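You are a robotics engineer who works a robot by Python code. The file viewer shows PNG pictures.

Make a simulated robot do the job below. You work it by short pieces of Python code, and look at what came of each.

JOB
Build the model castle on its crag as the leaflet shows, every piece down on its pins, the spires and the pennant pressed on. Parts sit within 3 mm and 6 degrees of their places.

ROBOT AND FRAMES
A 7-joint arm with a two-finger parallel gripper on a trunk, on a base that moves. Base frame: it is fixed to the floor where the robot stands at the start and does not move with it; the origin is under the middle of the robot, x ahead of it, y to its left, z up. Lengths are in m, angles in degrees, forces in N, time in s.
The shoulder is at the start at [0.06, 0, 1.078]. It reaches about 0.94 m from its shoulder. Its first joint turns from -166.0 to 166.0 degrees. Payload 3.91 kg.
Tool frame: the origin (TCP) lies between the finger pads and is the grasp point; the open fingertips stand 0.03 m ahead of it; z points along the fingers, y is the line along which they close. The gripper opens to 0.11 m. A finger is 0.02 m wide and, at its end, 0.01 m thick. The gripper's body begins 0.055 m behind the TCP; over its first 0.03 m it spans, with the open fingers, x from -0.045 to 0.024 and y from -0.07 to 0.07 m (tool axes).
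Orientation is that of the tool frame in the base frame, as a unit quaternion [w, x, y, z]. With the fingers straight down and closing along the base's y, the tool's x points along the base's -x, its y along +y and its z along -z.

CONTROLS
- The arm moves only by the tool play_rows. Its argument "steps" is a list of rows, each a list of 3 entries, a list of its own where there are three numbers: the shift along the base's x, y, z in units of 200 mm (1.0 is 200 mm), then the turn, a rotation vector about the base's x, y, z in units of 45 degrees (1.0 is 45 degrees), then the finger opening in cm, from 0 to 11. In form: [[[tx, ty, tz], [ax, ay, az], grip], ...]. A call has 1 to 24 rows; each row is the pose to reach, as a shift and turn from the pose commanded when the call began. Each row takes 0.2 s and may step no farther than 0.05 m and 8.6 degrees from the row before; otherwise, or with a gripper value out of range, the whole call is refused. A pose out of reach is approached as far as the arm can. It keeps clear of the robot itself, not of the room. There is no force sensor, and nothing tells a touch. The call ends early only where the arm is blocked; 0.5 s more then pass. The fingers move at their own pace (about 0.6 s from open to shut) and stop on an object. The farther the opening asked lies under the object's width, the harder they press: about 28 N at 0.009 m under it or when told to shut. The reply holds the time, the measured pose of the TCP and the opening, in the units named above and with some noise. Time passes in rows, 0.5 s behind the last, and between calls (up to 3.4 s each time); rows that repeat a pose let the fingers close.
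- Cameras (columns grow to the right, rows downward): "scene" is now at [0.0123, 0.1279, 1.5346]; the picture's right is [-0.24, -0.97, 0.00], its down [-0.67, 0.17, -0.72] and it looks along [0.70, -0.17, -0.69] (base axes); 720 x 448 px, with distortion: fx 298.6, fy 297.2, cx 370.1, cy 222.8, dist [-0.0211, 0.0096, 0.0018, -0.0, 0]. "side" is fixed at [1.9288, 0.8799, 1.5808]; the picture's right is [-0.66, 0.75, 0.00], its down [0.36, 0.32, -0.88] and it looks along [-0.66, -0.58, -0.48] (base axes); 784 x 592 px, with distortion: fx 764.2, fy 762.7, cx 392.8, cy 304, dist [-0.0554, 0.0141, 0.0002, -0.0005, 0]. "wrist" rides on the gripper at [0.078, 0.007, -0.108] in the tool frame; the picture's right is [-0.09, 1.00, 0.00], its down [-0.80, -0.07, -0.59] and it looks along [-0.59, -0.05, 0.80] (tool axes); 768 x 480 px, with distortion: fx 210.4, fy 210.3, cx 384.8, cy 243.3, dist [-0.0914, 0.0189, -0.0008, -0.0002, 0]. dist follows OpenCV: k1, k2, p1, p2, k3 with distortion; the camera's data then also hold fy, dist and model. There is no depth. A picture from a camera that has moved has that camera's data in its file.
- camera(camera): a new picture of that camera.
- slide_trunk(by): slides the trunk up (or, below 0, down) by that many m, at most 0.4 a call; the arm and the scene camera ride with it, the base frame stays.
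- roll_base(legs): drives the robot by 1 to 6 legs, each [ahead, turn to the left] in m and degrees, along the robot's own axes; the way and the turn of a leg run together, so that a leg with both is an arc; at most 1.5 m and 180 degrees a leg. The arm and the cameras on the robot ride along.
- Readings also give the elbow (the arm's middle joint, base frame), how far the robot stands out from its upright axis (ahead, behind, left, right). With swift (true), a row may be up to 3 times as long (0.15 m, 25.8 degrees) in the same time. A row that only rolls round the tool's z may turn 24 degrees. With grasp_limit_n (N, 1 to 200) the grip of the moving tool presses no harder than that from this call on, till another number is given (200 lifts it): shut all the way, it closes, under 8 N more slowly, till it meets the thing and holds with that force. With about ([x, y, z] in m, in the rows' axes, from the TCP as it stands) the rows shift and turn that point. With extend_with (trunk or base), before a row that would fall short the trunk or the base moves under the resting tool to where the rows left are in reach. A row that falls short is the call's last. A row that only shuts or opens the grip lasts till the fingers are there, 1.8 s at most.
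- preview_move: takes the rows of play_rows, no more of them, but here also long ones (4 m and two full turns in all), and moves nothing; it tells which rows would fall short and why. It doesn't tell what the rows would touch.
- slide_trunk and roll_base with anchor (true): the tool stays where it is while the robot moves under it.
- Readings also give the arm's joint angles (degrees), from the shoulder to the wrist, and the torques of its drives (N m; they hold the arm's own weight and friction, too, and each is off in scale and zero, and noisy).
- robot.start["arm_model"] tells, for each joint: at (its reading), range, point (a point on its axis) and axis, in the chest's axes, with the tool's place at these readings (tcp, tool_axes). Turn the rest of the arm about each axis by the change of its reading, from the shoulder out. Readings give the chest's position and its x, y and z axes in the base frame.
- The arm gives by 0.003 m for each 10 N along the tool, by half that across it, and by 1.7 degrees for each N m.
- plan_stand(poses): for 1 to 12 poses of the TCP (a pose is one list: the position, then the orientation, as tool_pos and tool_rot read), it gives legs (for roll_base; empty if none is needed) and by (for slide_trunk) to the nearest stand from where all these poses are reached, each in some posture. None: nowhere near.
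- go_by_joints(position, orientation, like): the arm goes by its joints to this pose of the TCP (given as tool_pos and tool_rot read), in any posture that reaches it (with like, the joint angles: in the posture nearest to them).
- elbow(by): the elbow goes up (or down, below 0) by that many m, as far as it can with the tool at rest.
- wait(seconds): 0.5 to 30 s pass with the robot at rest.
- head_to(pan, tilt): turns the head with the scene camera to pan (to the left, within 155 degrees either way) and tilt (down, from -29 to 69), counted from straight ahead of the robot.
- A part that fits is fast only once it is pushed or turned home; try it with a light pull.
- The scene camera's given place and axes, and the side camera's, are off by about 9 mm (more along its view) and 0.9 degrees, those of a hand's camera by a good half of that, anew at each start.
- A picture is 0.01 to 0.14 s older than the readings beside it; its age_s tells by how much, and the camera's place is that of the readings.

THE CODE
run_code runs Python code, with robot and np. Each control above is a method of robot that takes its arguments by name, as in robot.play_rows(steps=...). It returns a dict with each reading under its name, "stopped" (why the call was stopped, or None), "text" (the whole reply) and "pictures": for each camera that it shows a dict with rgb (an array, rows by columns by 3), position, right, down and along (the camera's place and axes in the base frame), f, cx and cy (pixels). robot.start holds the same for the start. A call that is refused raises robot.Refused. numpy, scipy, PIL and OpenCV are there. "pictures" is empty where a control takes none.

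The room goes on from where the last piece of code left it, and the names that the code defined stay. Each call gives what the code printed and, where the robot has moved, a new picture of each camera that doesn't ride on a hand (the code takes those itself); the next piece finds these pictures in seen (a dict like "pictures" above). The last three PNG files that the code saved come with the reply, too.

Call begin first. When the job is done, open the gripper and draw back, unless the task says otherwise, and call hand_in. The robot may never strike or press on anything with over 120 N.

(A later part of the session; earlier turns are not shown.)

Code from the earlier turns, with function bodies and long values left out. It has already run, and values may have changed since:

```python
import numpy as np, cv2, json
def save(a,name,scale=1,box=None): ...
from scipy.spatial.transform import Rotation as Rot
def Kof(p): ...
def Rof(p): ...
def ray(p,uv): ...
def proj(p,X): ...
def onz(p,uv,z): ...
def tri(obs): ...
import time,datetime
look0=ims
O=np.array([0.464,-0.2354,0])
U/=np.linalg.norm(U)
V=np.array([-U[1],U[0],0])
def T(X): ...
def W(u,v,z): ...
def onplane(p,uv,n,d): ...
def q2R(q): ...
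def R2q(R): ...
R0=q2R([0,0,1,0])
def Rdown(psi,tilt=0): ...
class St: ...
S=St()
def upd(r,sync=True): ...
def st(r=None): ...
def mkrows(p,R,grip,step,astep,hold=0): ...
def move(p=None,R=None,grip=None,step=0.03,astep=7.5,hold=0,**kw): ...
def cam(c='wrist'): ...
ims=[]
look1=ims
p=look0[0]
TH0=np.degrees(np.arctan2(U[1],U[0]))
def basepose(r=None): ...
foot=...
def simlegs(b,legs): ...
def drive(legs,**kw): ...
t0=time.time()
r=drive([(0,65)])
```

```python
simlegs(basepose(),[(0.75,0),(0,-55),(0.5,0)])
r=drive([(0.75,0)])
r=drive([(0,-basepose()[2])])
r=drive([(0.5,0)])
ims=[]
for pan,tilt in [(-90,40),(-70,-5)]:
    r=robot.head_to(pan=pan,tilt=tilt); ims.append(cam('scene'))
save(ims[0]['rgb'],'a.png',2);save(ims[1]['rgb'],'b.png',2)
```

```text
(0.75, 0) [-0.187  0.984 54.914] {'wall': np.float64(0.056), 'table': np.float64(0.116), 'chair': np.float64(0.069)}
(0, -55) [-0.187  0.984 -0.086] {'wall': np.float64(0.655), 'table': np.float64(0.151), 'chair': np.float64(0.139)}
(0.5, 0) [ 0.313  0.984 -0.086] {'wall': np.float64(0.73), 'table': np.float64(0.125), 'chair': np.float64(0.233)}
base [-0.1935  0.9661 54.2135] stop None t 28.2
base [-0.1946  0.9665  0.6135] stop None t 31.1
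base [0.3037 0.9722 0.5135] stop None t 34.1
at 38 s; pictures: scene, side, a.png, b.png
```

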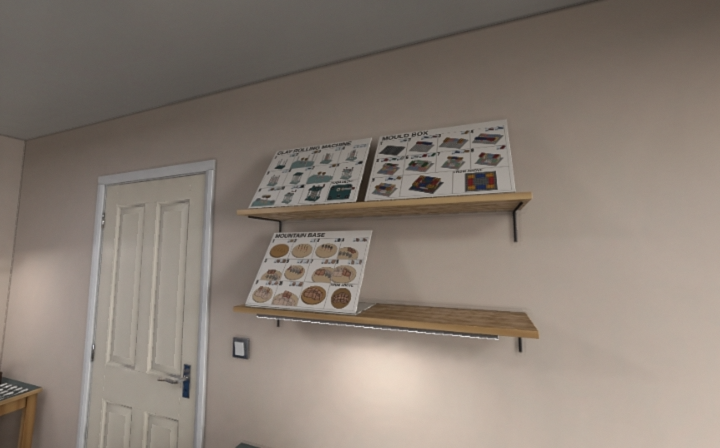

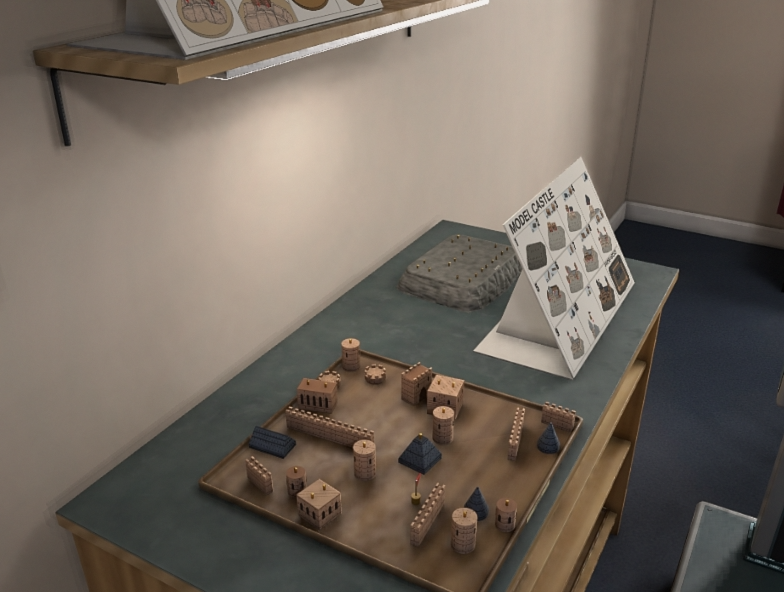

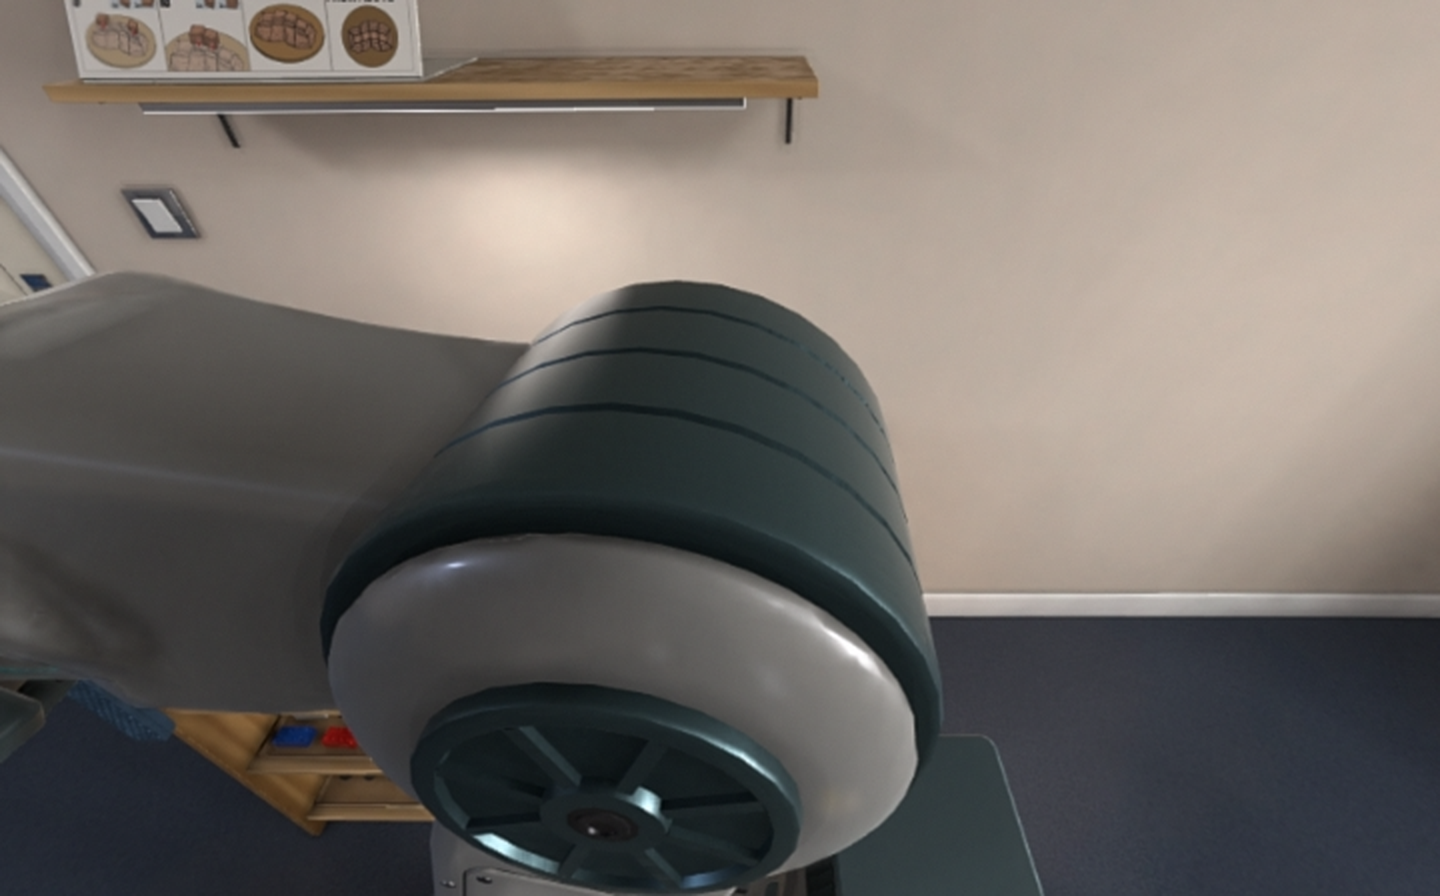

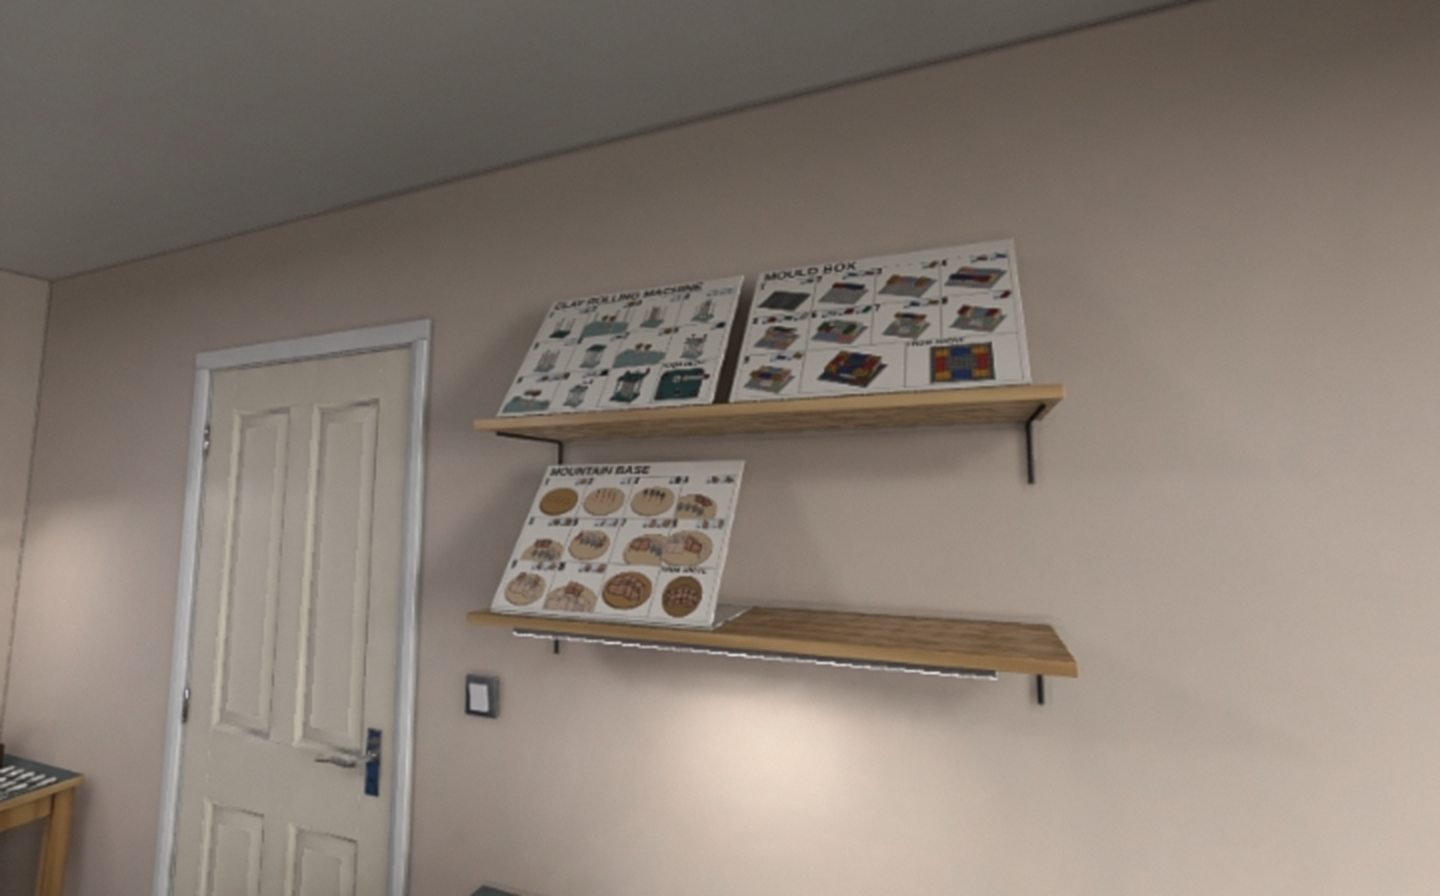

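```python
Z=np.array([0,0,1.])
CAMT=np.array([0.078,0.007,-0.108])
LT=W(0.545,0.373,1.088);LN=V*0.868+Z*0.496;LN/=np.linalg.norm(LN);LD=np.cross(-U,LN); LD=LD if LD[2]<0 else -LD
def Lpt(a,b): return LT-U*a+LD*b
def RT(psi,tilt=0): return Rdown(psi+TH0,tilt)
print((RT(-90,-45).apply([0,0,1])), T(O+RT(-90,-45).apply([0,0,1])))
b=basepose(); sh=W(b[0]+0.06,b[1],1.077)
for a in (-20,-40,-60,-80):
    move(sh+Rot.from_euler('z',a+TH0,degrees=True).apply([0.27,0,0.13]),RT(a-5))
st()
R=RT(-90,-45); c=Lpt(0.21,0.15)+LN*0.27
tp=c-R.apply(CAMT); print(T(tp))
dp=(tp-S.p)/0.2; rv=(R*S.R.inv()).as_rotvec(degrees=True)/45
print(robot.preview_move(steps=[[list(dp),list(rv),11]])['text'])
```

```text
[ 0.1432 -0.6924 -0.7071] [ 0.     -0.7071 -0.7071]
t 42.4 pos [0.7209, 0.5369, 1.2089] T [0.408  0.7043 1.2089] ypr [-73.33   0.46   0.23] w 0.1101 j [26.0, -24.7, -38.5, 119.7, -14.8, 80.6, 26.1] elb [0.236 1.009 1.435] stop None
[0.328  0.5503 1.0705]
every row is in reach
at 42 s; pictures: scene, side
```

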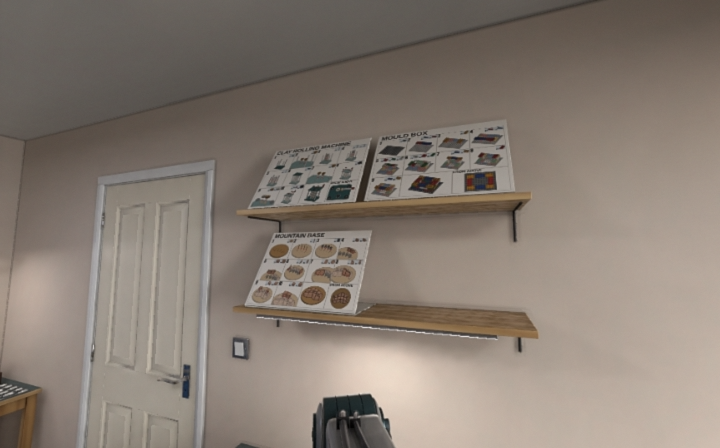

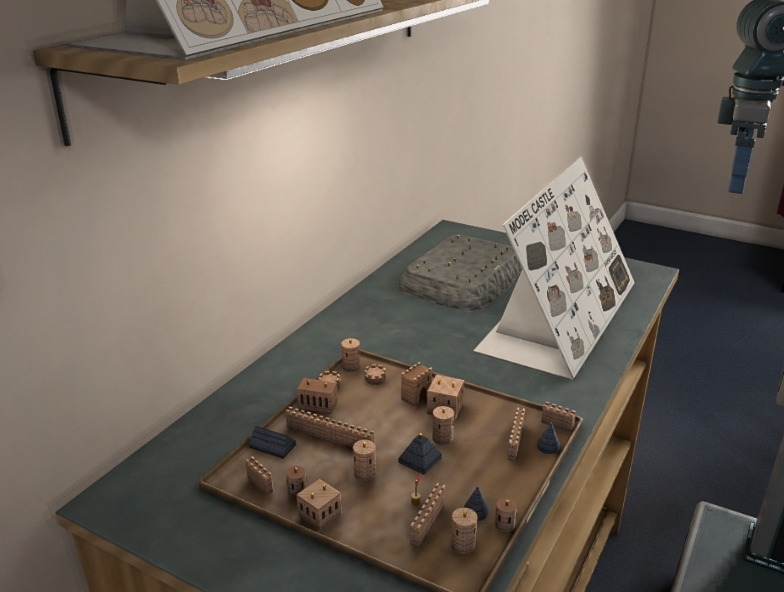

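```python
move(tp,R);st()
def cam(c='wrist'):
    r=robot.camera(camera=c); p=r['pictures'][c]
    p['tp']=np.array(S.r['tool_pos']);p['tq']=np.array(S.r['tool_rot']);p['w']=S.r['width'];p['j']=S.r['joint angles']
    return p
rr=robot.camera(camera='wrist'); print(rr.keys(), rr['text'])
p=cam(); L0=p
def rect(p,org,ex,ey,w,h,res):
    a,b=np.meshgrid(np.arange(0,w,res),np.arange(0,h,res))
    X=org+a.reshape(-1,1)*ex+b.reshape(-1,1)*ey
    c=(X-p['position'])@Rof(p); x=c[:,0]/c[:,2];y=c[:,1]/c[:,2];r2=x*x+y*y
    k1,k2,p1,p2,k3=p['dist'];f=1+k1*r2+k2*r2**2+k3*r2**3
    xd=x*f+2*p1*x*y+p2*(r2+2*x*x);yd=y*f+p1*(r2+2*y*y)+2*p2*x*y
    mx=(xd*p['f']+p['cx']);my=(yd*p['fy']+p['cy']); mx[c[:,2]<=0]=-100
    return cv2.remap(p['rgb'],mx.reshape(a.shape).astype('f4'),my.reshape(a.shape).astype('f4'),cv2.INTER_LANCZOS4)
save(p['rgb'][::-1,::-1],'a.png',1.5)
save(rect(p,Lpt(-0.02,-0.02),-U,LD,0.46,0.34,0.0003),'b.png')
```

```text
t 44.6 pos [0.6738, 0.3722, 1.0705] T [0.3285 0.5525 1.0705] ypr [-77.89 -44.91  -0.17] w 0.1101 j [56.8, -2.7, -40.1, 141.9, -38.0, -5.5, 31.8] elb [0.348 0.952 1.461] stop None
dict_keys(['stopped', 'text', 'taken', 'pictures']) taken
at 45 s; pictures: scene, side, a.png, b.png
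```

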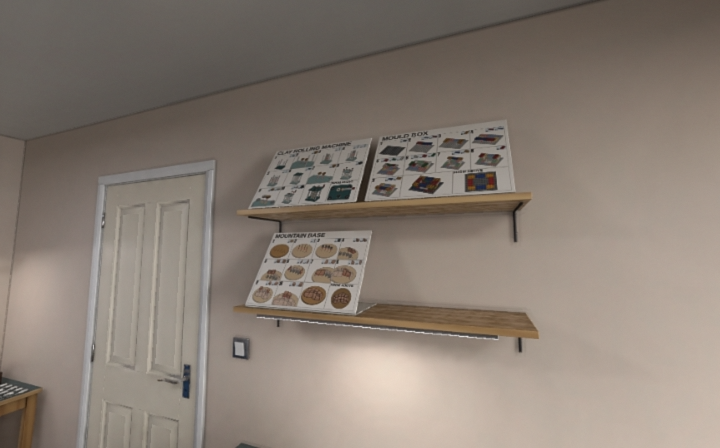

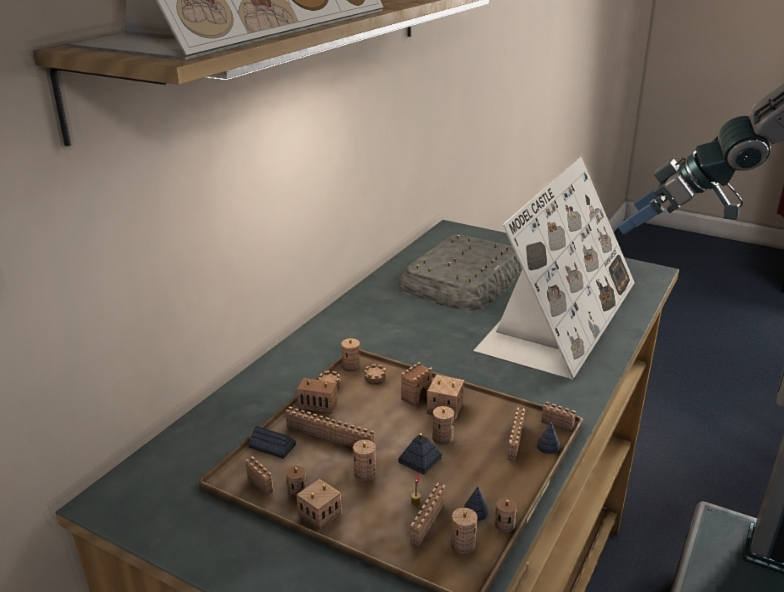

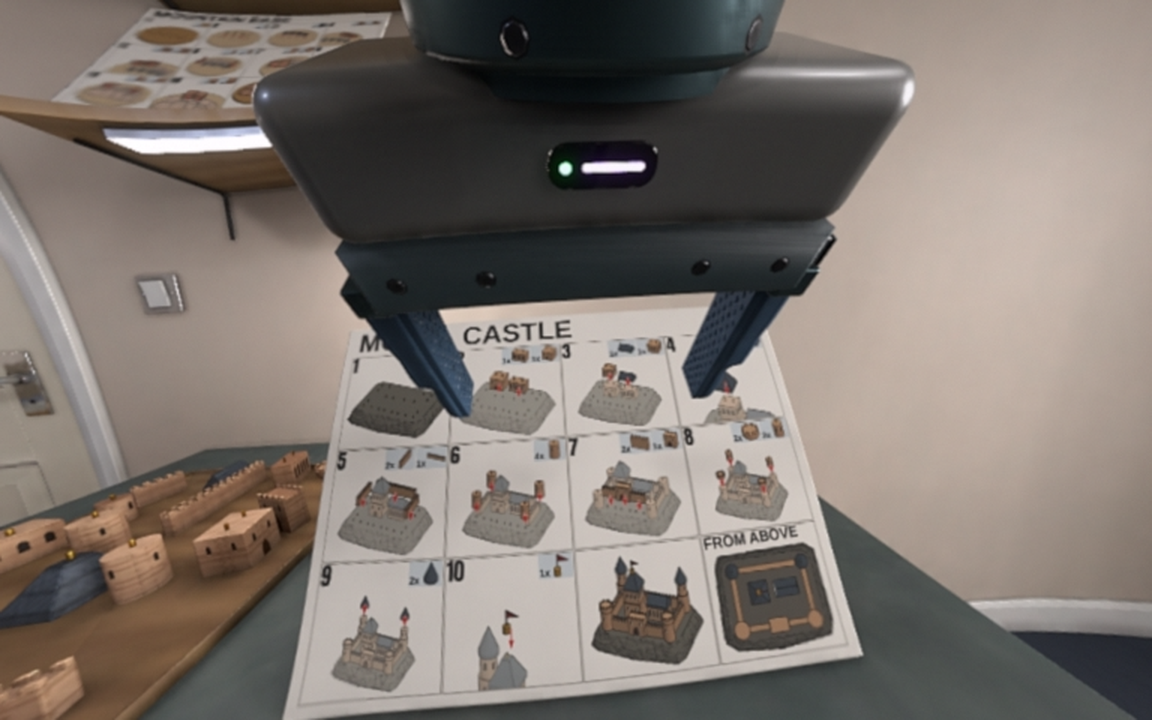

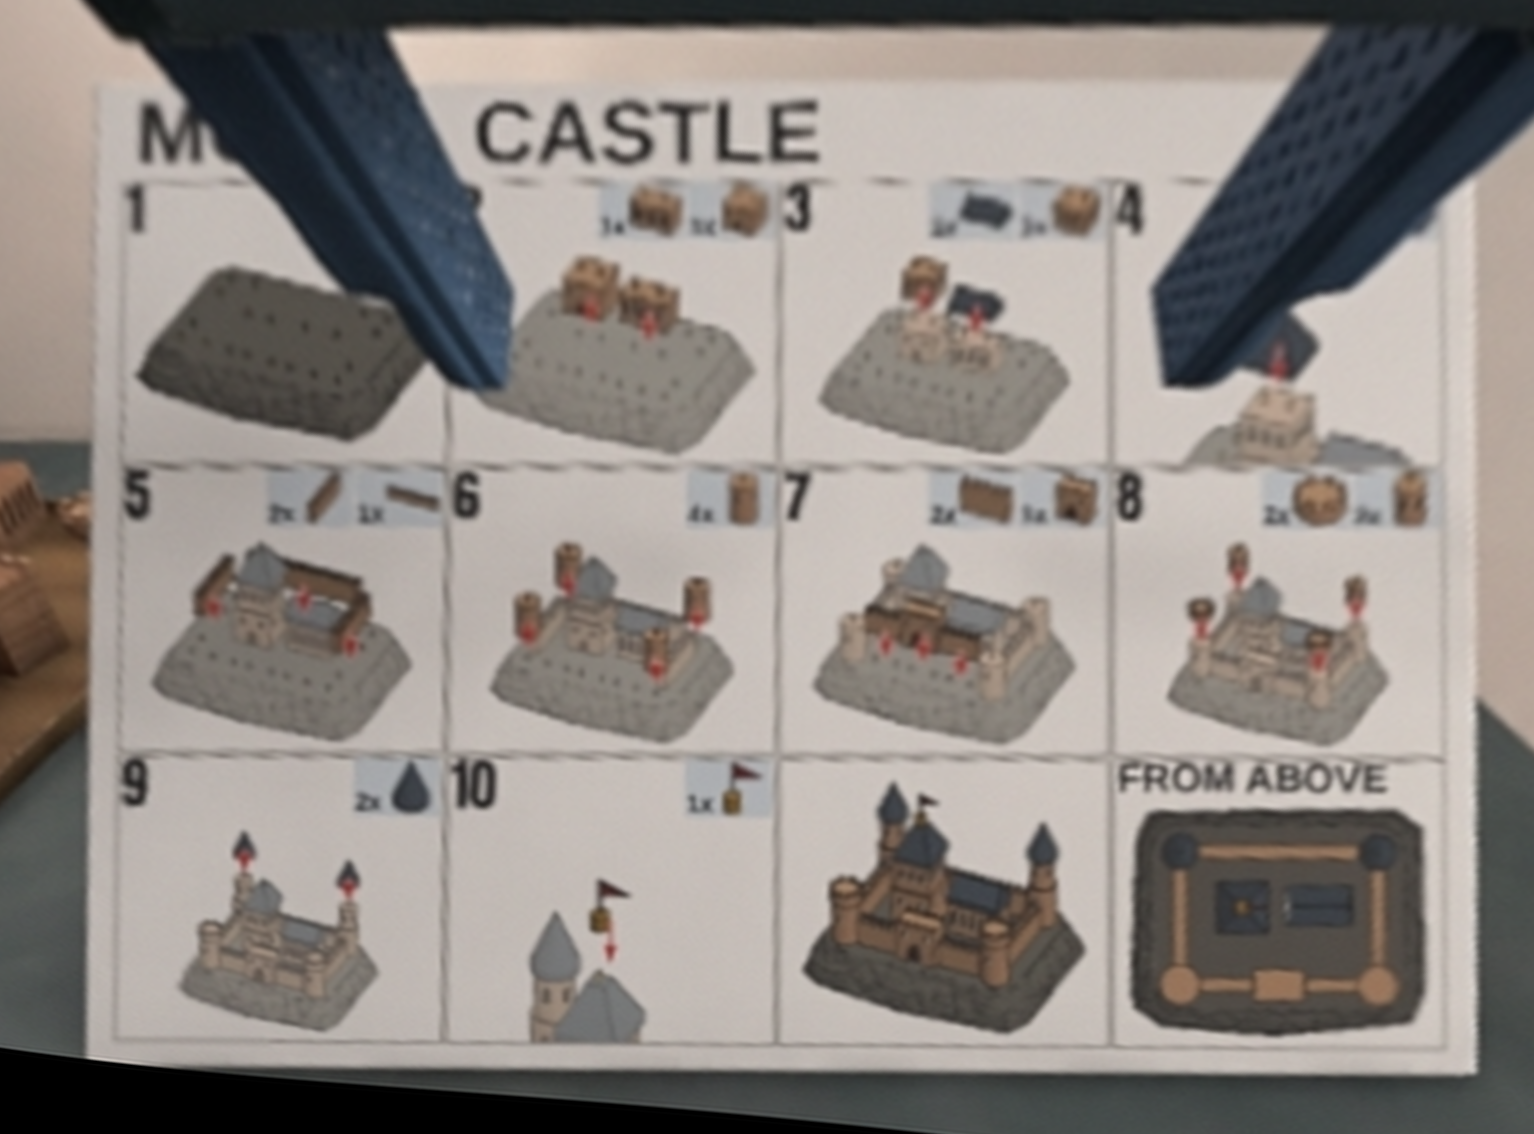

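```python
R=RT(-90,-60); LP={}
order=[(0,0),(0,1),(0,2),(0,3),(1,3),(1,2),(1,1),(1,0),(2,0),(2,1),(2,2),(2,3)]
move(Lpt(0.064,0.09)+LN*0.22-R.apply(CAMT),R)
for i,j in order:
    a=0.064+0.1*j;b=0.077+0.086*i
    r=move(Lpt(a,b+0.012)+LN*0.162-R.apply(CAMT),R,hold=2)
    if r['stopped']: break
    LP[i,j]=cam()
st()
def panel(i,j,res=0.00014):
    a=0.064+0.1*j;b=0.077+0.086*i
    return rect(LP[i,j],Lpt(a-0.055,b-0.048),-U,LD,0.11,0.096,res)
for n,l in zip('abc',[[(0,0),(0,1),(0,2),(0,3)],[(1,0),(1,1),(1,2),(1,3)],[(2,0),(2,1),(2,2),(2,3)]]):
    q=[panel(*k) for k in l]; save(np.vstack([np.hstack(q[:2]),np.hstack(q[2:])]),n+'.png')
```

```text
t 61.7 pos [0.531, 0.3018, 0.9536] T [0.1744 0.5125 0.9536] ypr [-78.09 -59.99   0.16] w 0.1101 j [133.3, 30.3, 10.1, 136.6, -37.8, -46.1, 4.8] elb [0.218 0.808 1.391] stop None
at 62 s; pictures: scene, side, a.png, b.png, c.png
```

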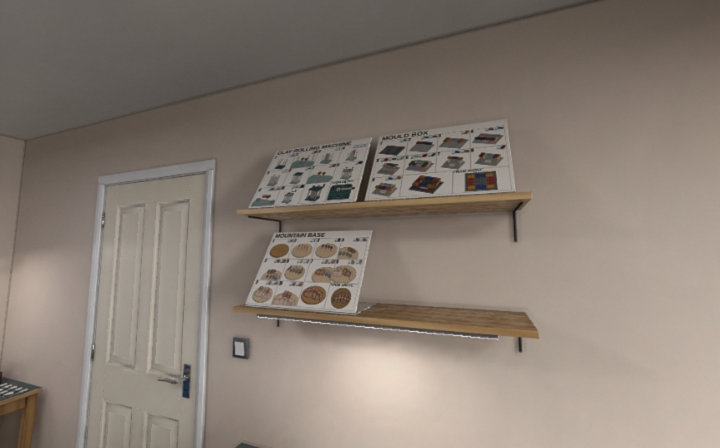

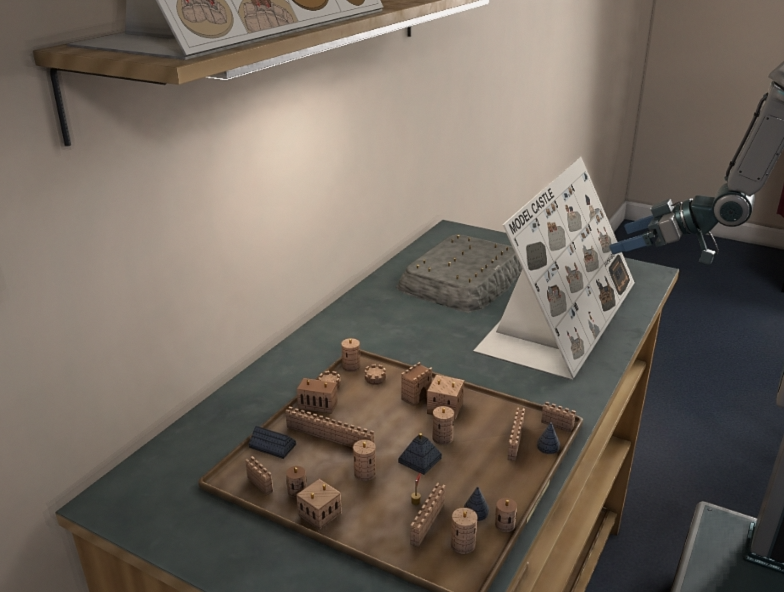

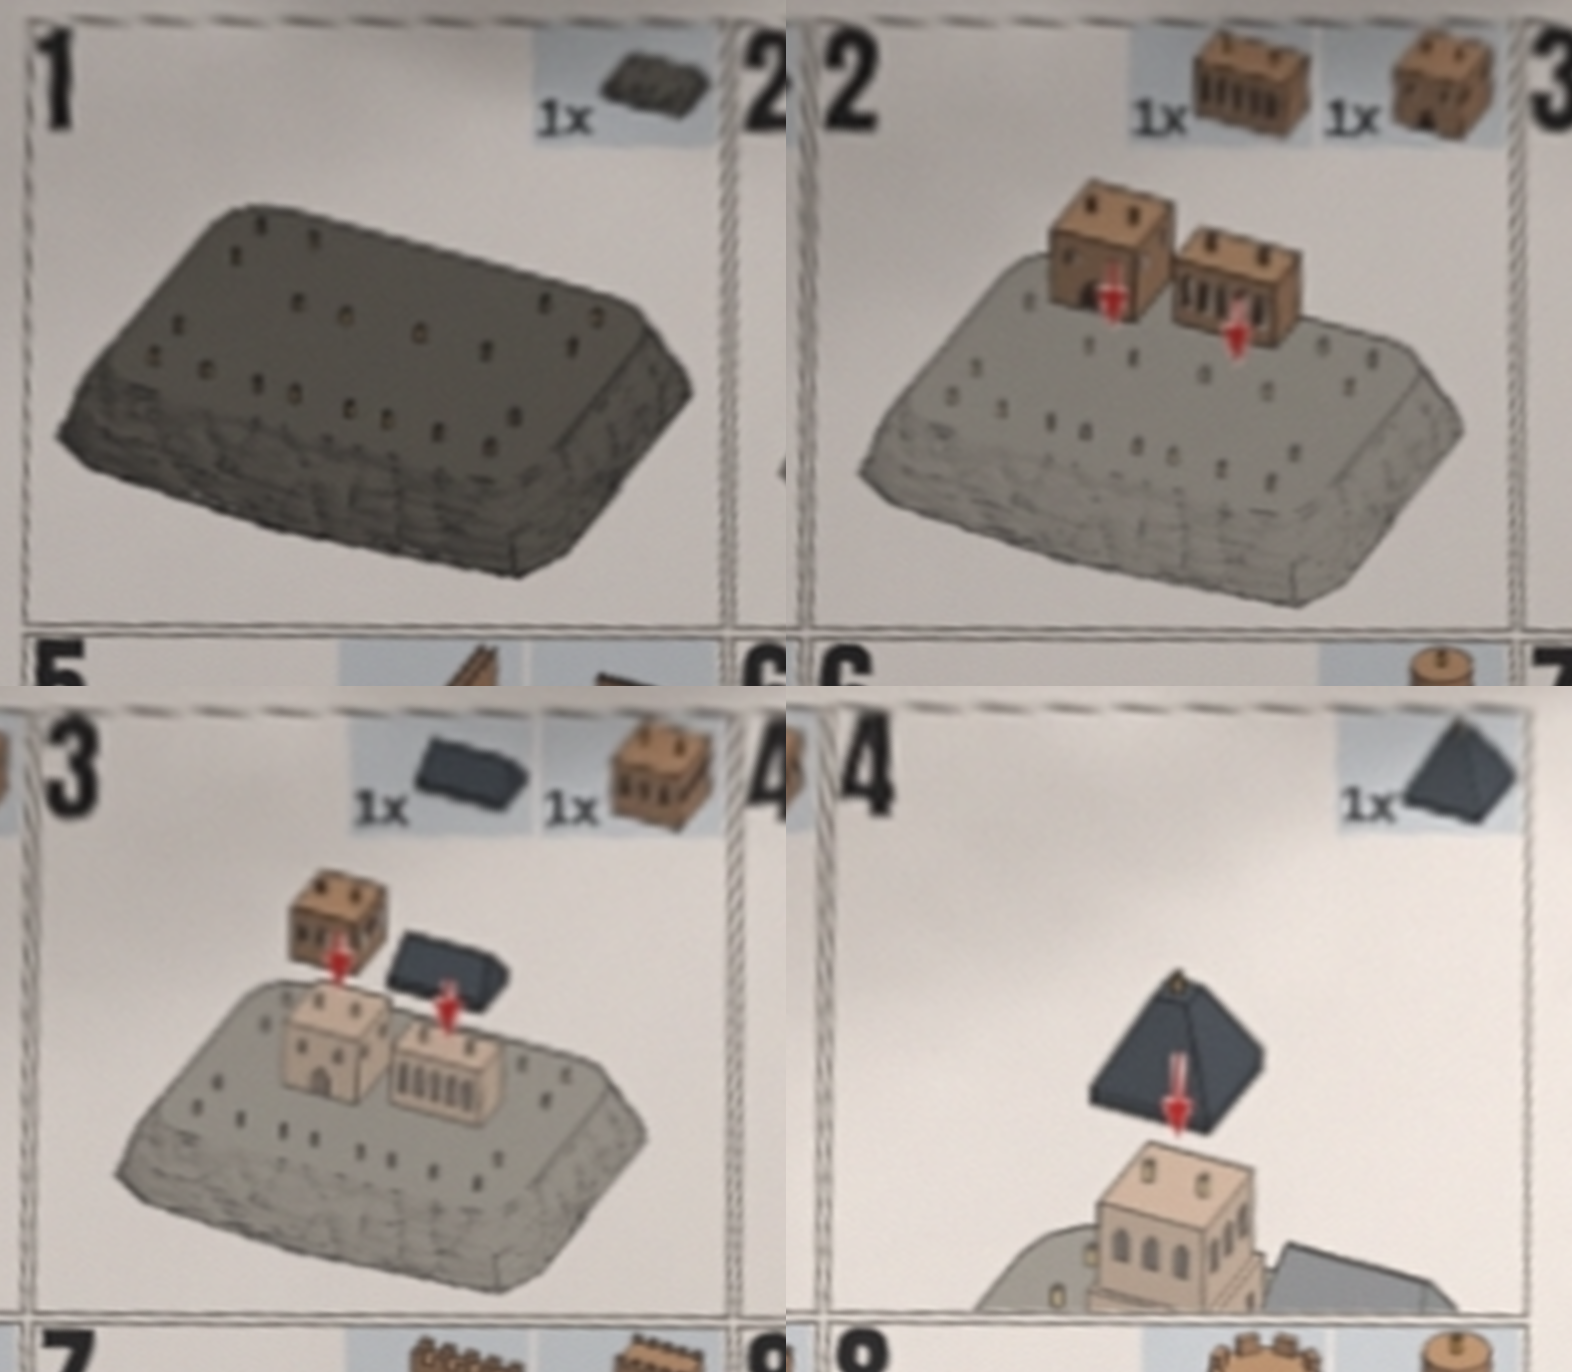

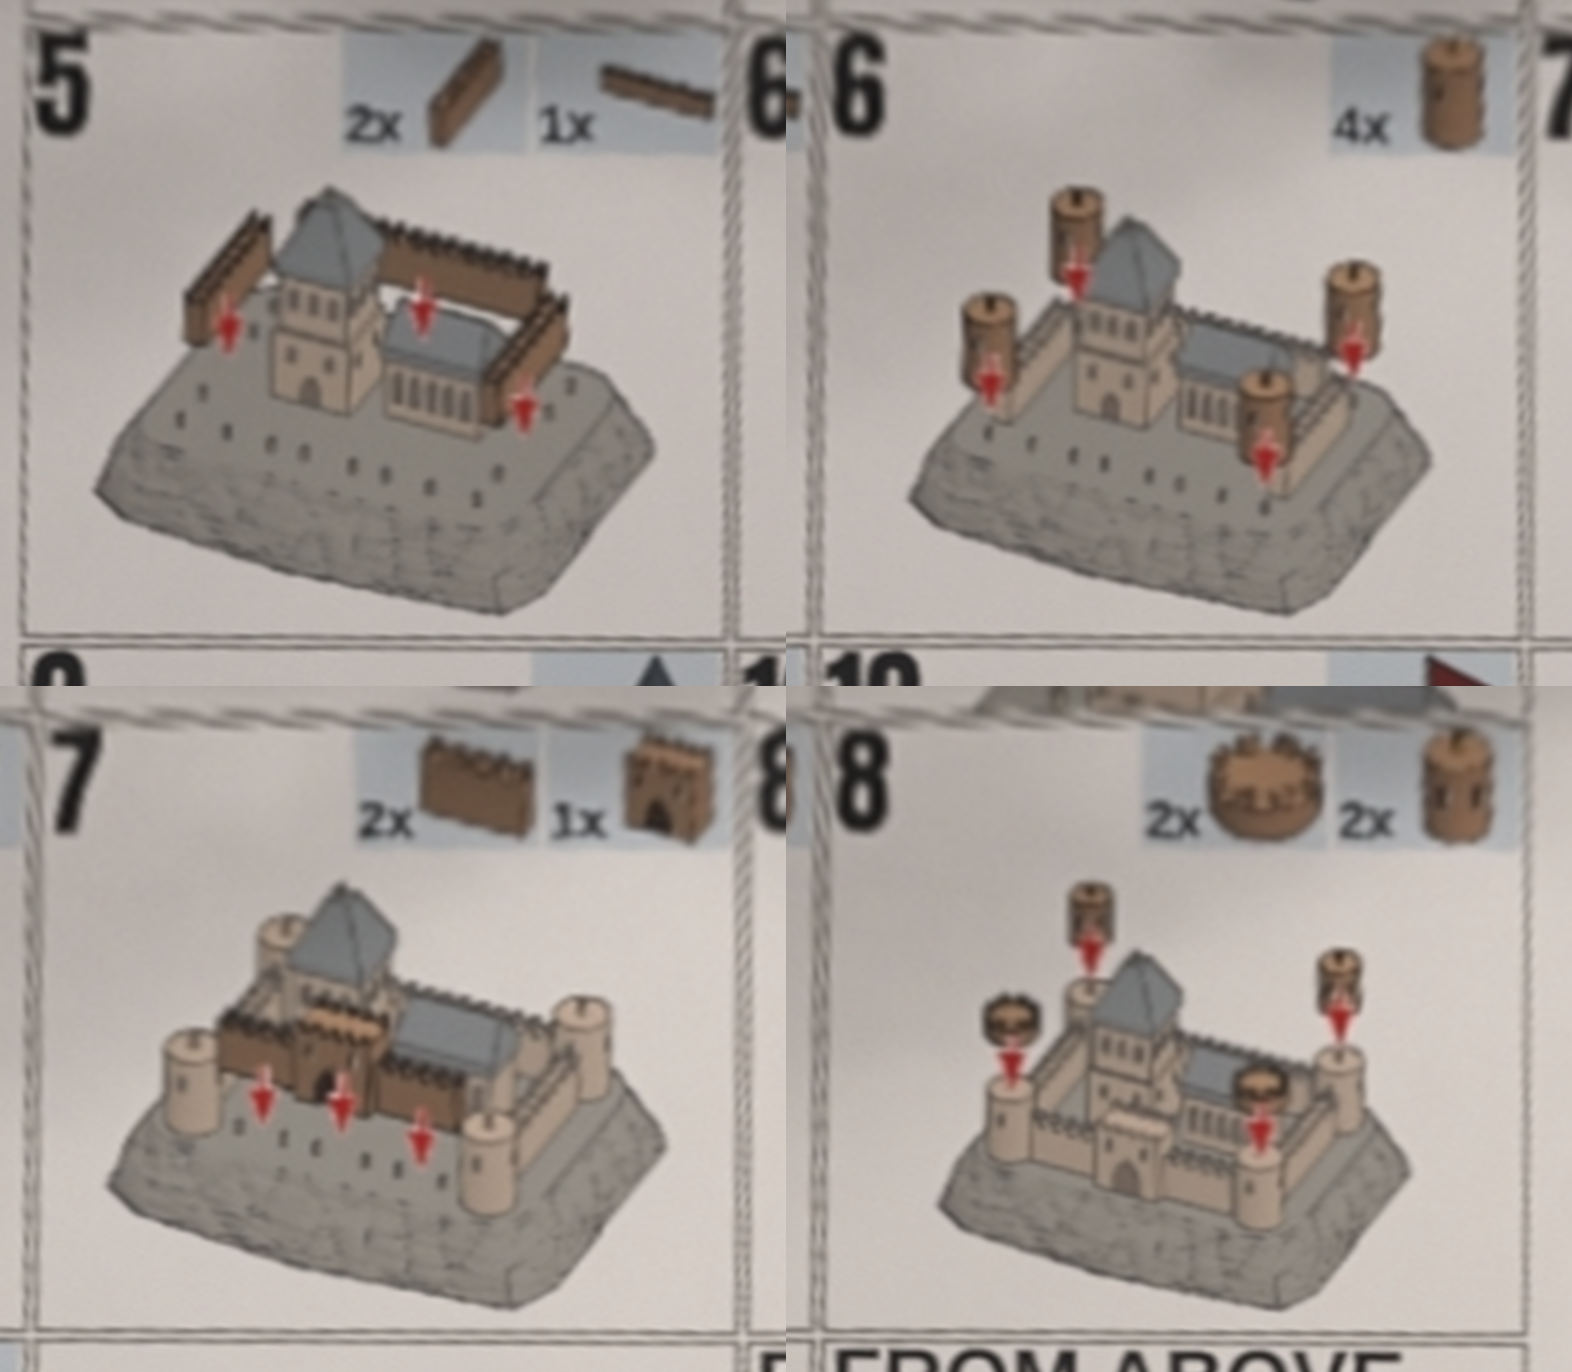

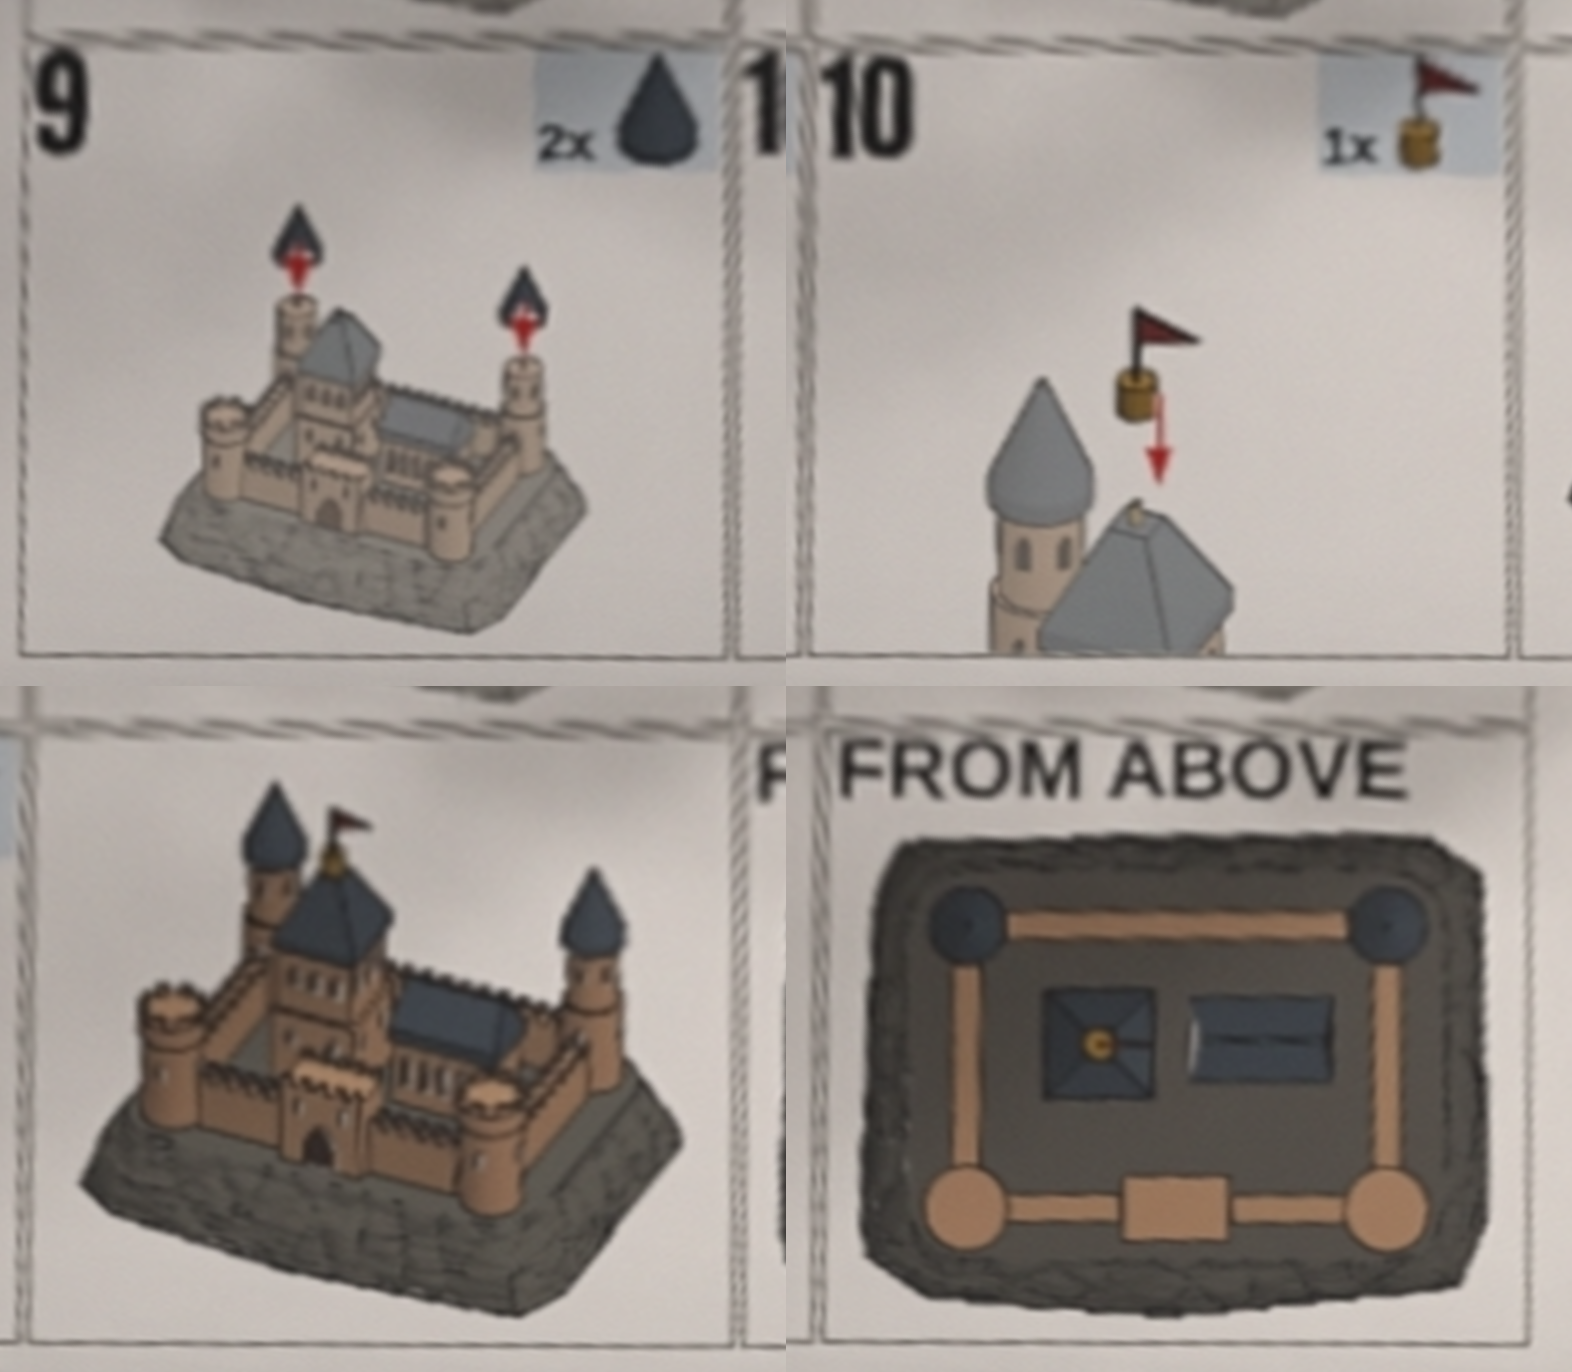

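```python
move(S.p+LN*0.06+Z*0.05)
move(W(0.36,0.60,1.18),RT(-90,-20)); move(W(0.40,0.62,1.2),RT(-80)); st()
def basepose(r=None):
    r=r or S.r; c=T(r['chest position']); ax=r['chest axes'][0]
    return np.array([c[0],c[1],np.degrees(np.arctan2(ax[1],ax[0]))-TH0])
print(basepose())
simlegs(basepose(),[(0.25,-25),(0.25,24.5)])
```

```text
t 66.2 pos [0.7269, 0.4511, 1.1978] T [0.3965 0.619  1.1978] ypr [-69.22  -2.07   0.03] w 0.1101 j [163.3, -16.8, 64.5, 110.7, -163.6, -75.3, 157.9] elb [0.464 0.965 1.447] stop None
[0.3032 0.9712 0.4763]
(0.25, -25) [  0.546   0.92  -24.524] {'wall': np.float64(0.619), 'table': np.float64(0.014), 'chair': np.float64(0.718)}
(0.25, 24.5) [ 0.788  0.867 -0.024] {'wall': np.float64(0.608), 'table': np.float64(0.003), 'chair': np.float64(0.894)}
at 66 s; pictures: scene, side
```

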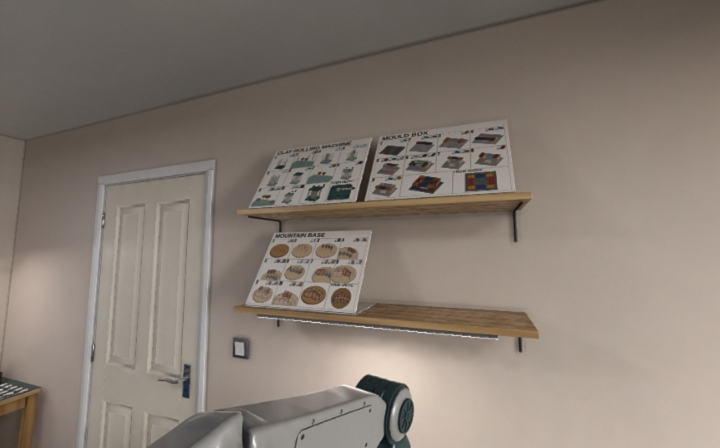

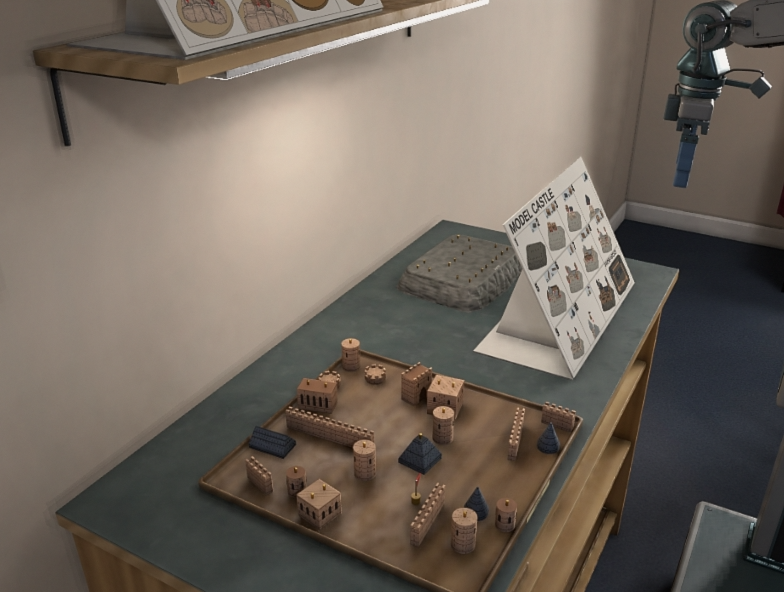

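```python
move(W(0.58,0.72,1.22),RT(-60)); st()
def gbj(p,R,like):
    r=robot.go_by_joints(position=[float(x) for x in p],orientation=R2q(R),like=[float(x) for x in like]); S.r=r
    if r['stopped']: print('STOPPED',r['stopped']); upd(r)
    else: S.p=np.array(p,float);S.R=R
    return r
move(W(0.68,0.9,1.22),RT(-20)); st()
r=gbj(W(0.68,0.97,1.22),RT(0),[0,-20,0,120,0,80,0]); st(); print(r['text'])
```

```text
t 68.1 pos [0.8818, 0.5862, 1.221] T [0.5756 0.7199 1.221 ] ypr [-49.43  -1.63  -0.26] w 0.1101 j [142.4, -36.0, 59.1, 111.0, -149.2, -88.1, 152.4] elb [0.546 1.076 1.4  ] stop None
t 70.0 pos [0.9439, 0.784, 1.2169] T [0.6764 0.9011 1.2169] ypr [-9.06 -1.39 -0.12] w 0.1101 j [112.4, -45.2, 56.2, 112.8, -142.8, -94.0, 139.1] elb [0.489 1.197 1.362] stop None
t 76.7 pos [0.9339, 0.8527, 1.2192] T [0.6806 0.9704 1.2192] ypr [11.48  0.01 -0.11] w 0.1101 j [10.7, -10.8, 8.2, 112.2, 1.5, 78.5, -2.3] elb [0.329 0.982 1.459] stop None
time_s: 76.7
tool_pos: [0.9339, 0.8527, 1.2192]
tool_rot: [0.0, -0.1, 0.995, -0.001]
width: 0.1101
joint angles: [10.7, -10.8, 8.2, 112.2, 1.5, 78.5, -2.3]
joint torques: [-0.08, -5.66, -0.18, -8.75, 0.0, 0.02, 0.07]
elbow: [0.5868, 0.793, 1.4586]
trunk travel left (down, up): [-0.523, 0.087]
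robot x, y, heading: [0.5644, 0.7782, 12.3]
stands out: [0.423, 0.255, 0.258, 0.258]
chest position: [0.5644, 0.7775, 1.0792]
chest axes: [[0.9776, 0.2106, -0.0002], [-0.2106, 0.9776, -0.0002], [0.0002, 0.0002, 1.0]]
head pan, tilt: [-70.1, -5.1]
at 77 s; pictures: scene, side
```

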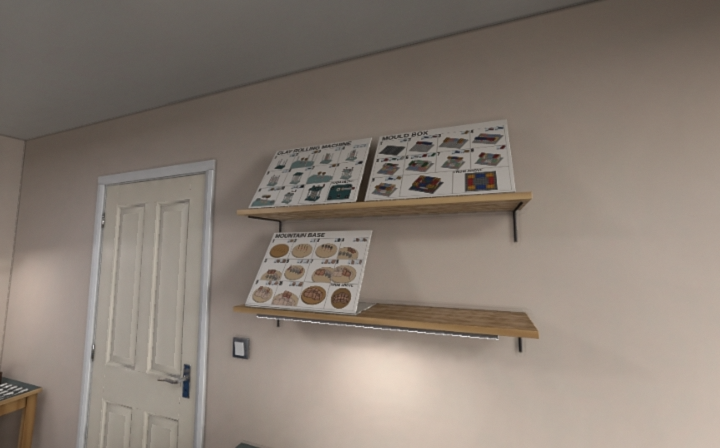

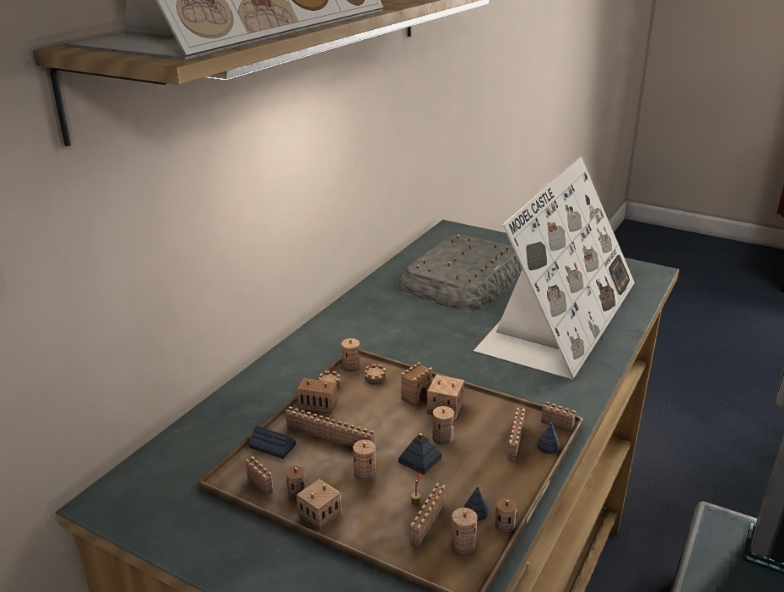

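```python
move(W(0.63,0.97,1.2),RT(0))
simlegs(basepose(),[(0.55,0),(0,-90.5),(0.1,0)])
drive([(0.55,0)]); drive([(0,-90-basepose()[2])]); drive([(basepose()[1]-0.875,0)])
robot.head_to(pan=-10,tilt=55)
st()
move(W(0.86,0.40,1.10),RT(-90),hold=2); st()
p=cam(); save(p['rgb'][::-1,::-1],'a.png',2)
```

```text
(0.55, 0) [0.853 0.976 0.476] {'wall': np.float64(0.718), 'table': np.float64(0.113), 'chair': np.float64(0.722)}
(0, -90.5) [  0.853   0.976 -90.024] {'wall': np.float64(0.647), 'table': np.float64(0.042), 'chair': np.float64(1.179)}
(0.1, 0) [  0.853   0.876 -90.024] {'wall': np.float64(0.631), 'table': np.float64(0.026), 'chair': np.float64(1.255)}
base [0.8493 0.9796 1.0754] stop None t 80.8
base [  0.8498   0.9794 -87.8114] stop None t 84.8
base [  0.8549   0.8758 -87.9587] stop None t 86.2
t 86.2 pos [1.1969, 0.4755, 1.1986] T [0.8617 0.5477 1.1986] ypr [-77.02   0.     0.  ] w 0.1101 j [10.5, -18.2, 7.1, 121.9, 2.3, 76.3, -3.5] elb [0.875 0.899 1.45 ] stop None
t 89.7 pos [1.2259, 0.3361, 1.101] T [0.8619 0.4053 1.101 ] ypr [-78.72   0.09  -0.07] w 0.1101 j [9.4, 8.0, 8.8, 112.3, -1.5, 59.9, 2.3] elb [0.851 0.724 1.45 ] stop None
at 90 s; pictures: scene, side, a.png
```

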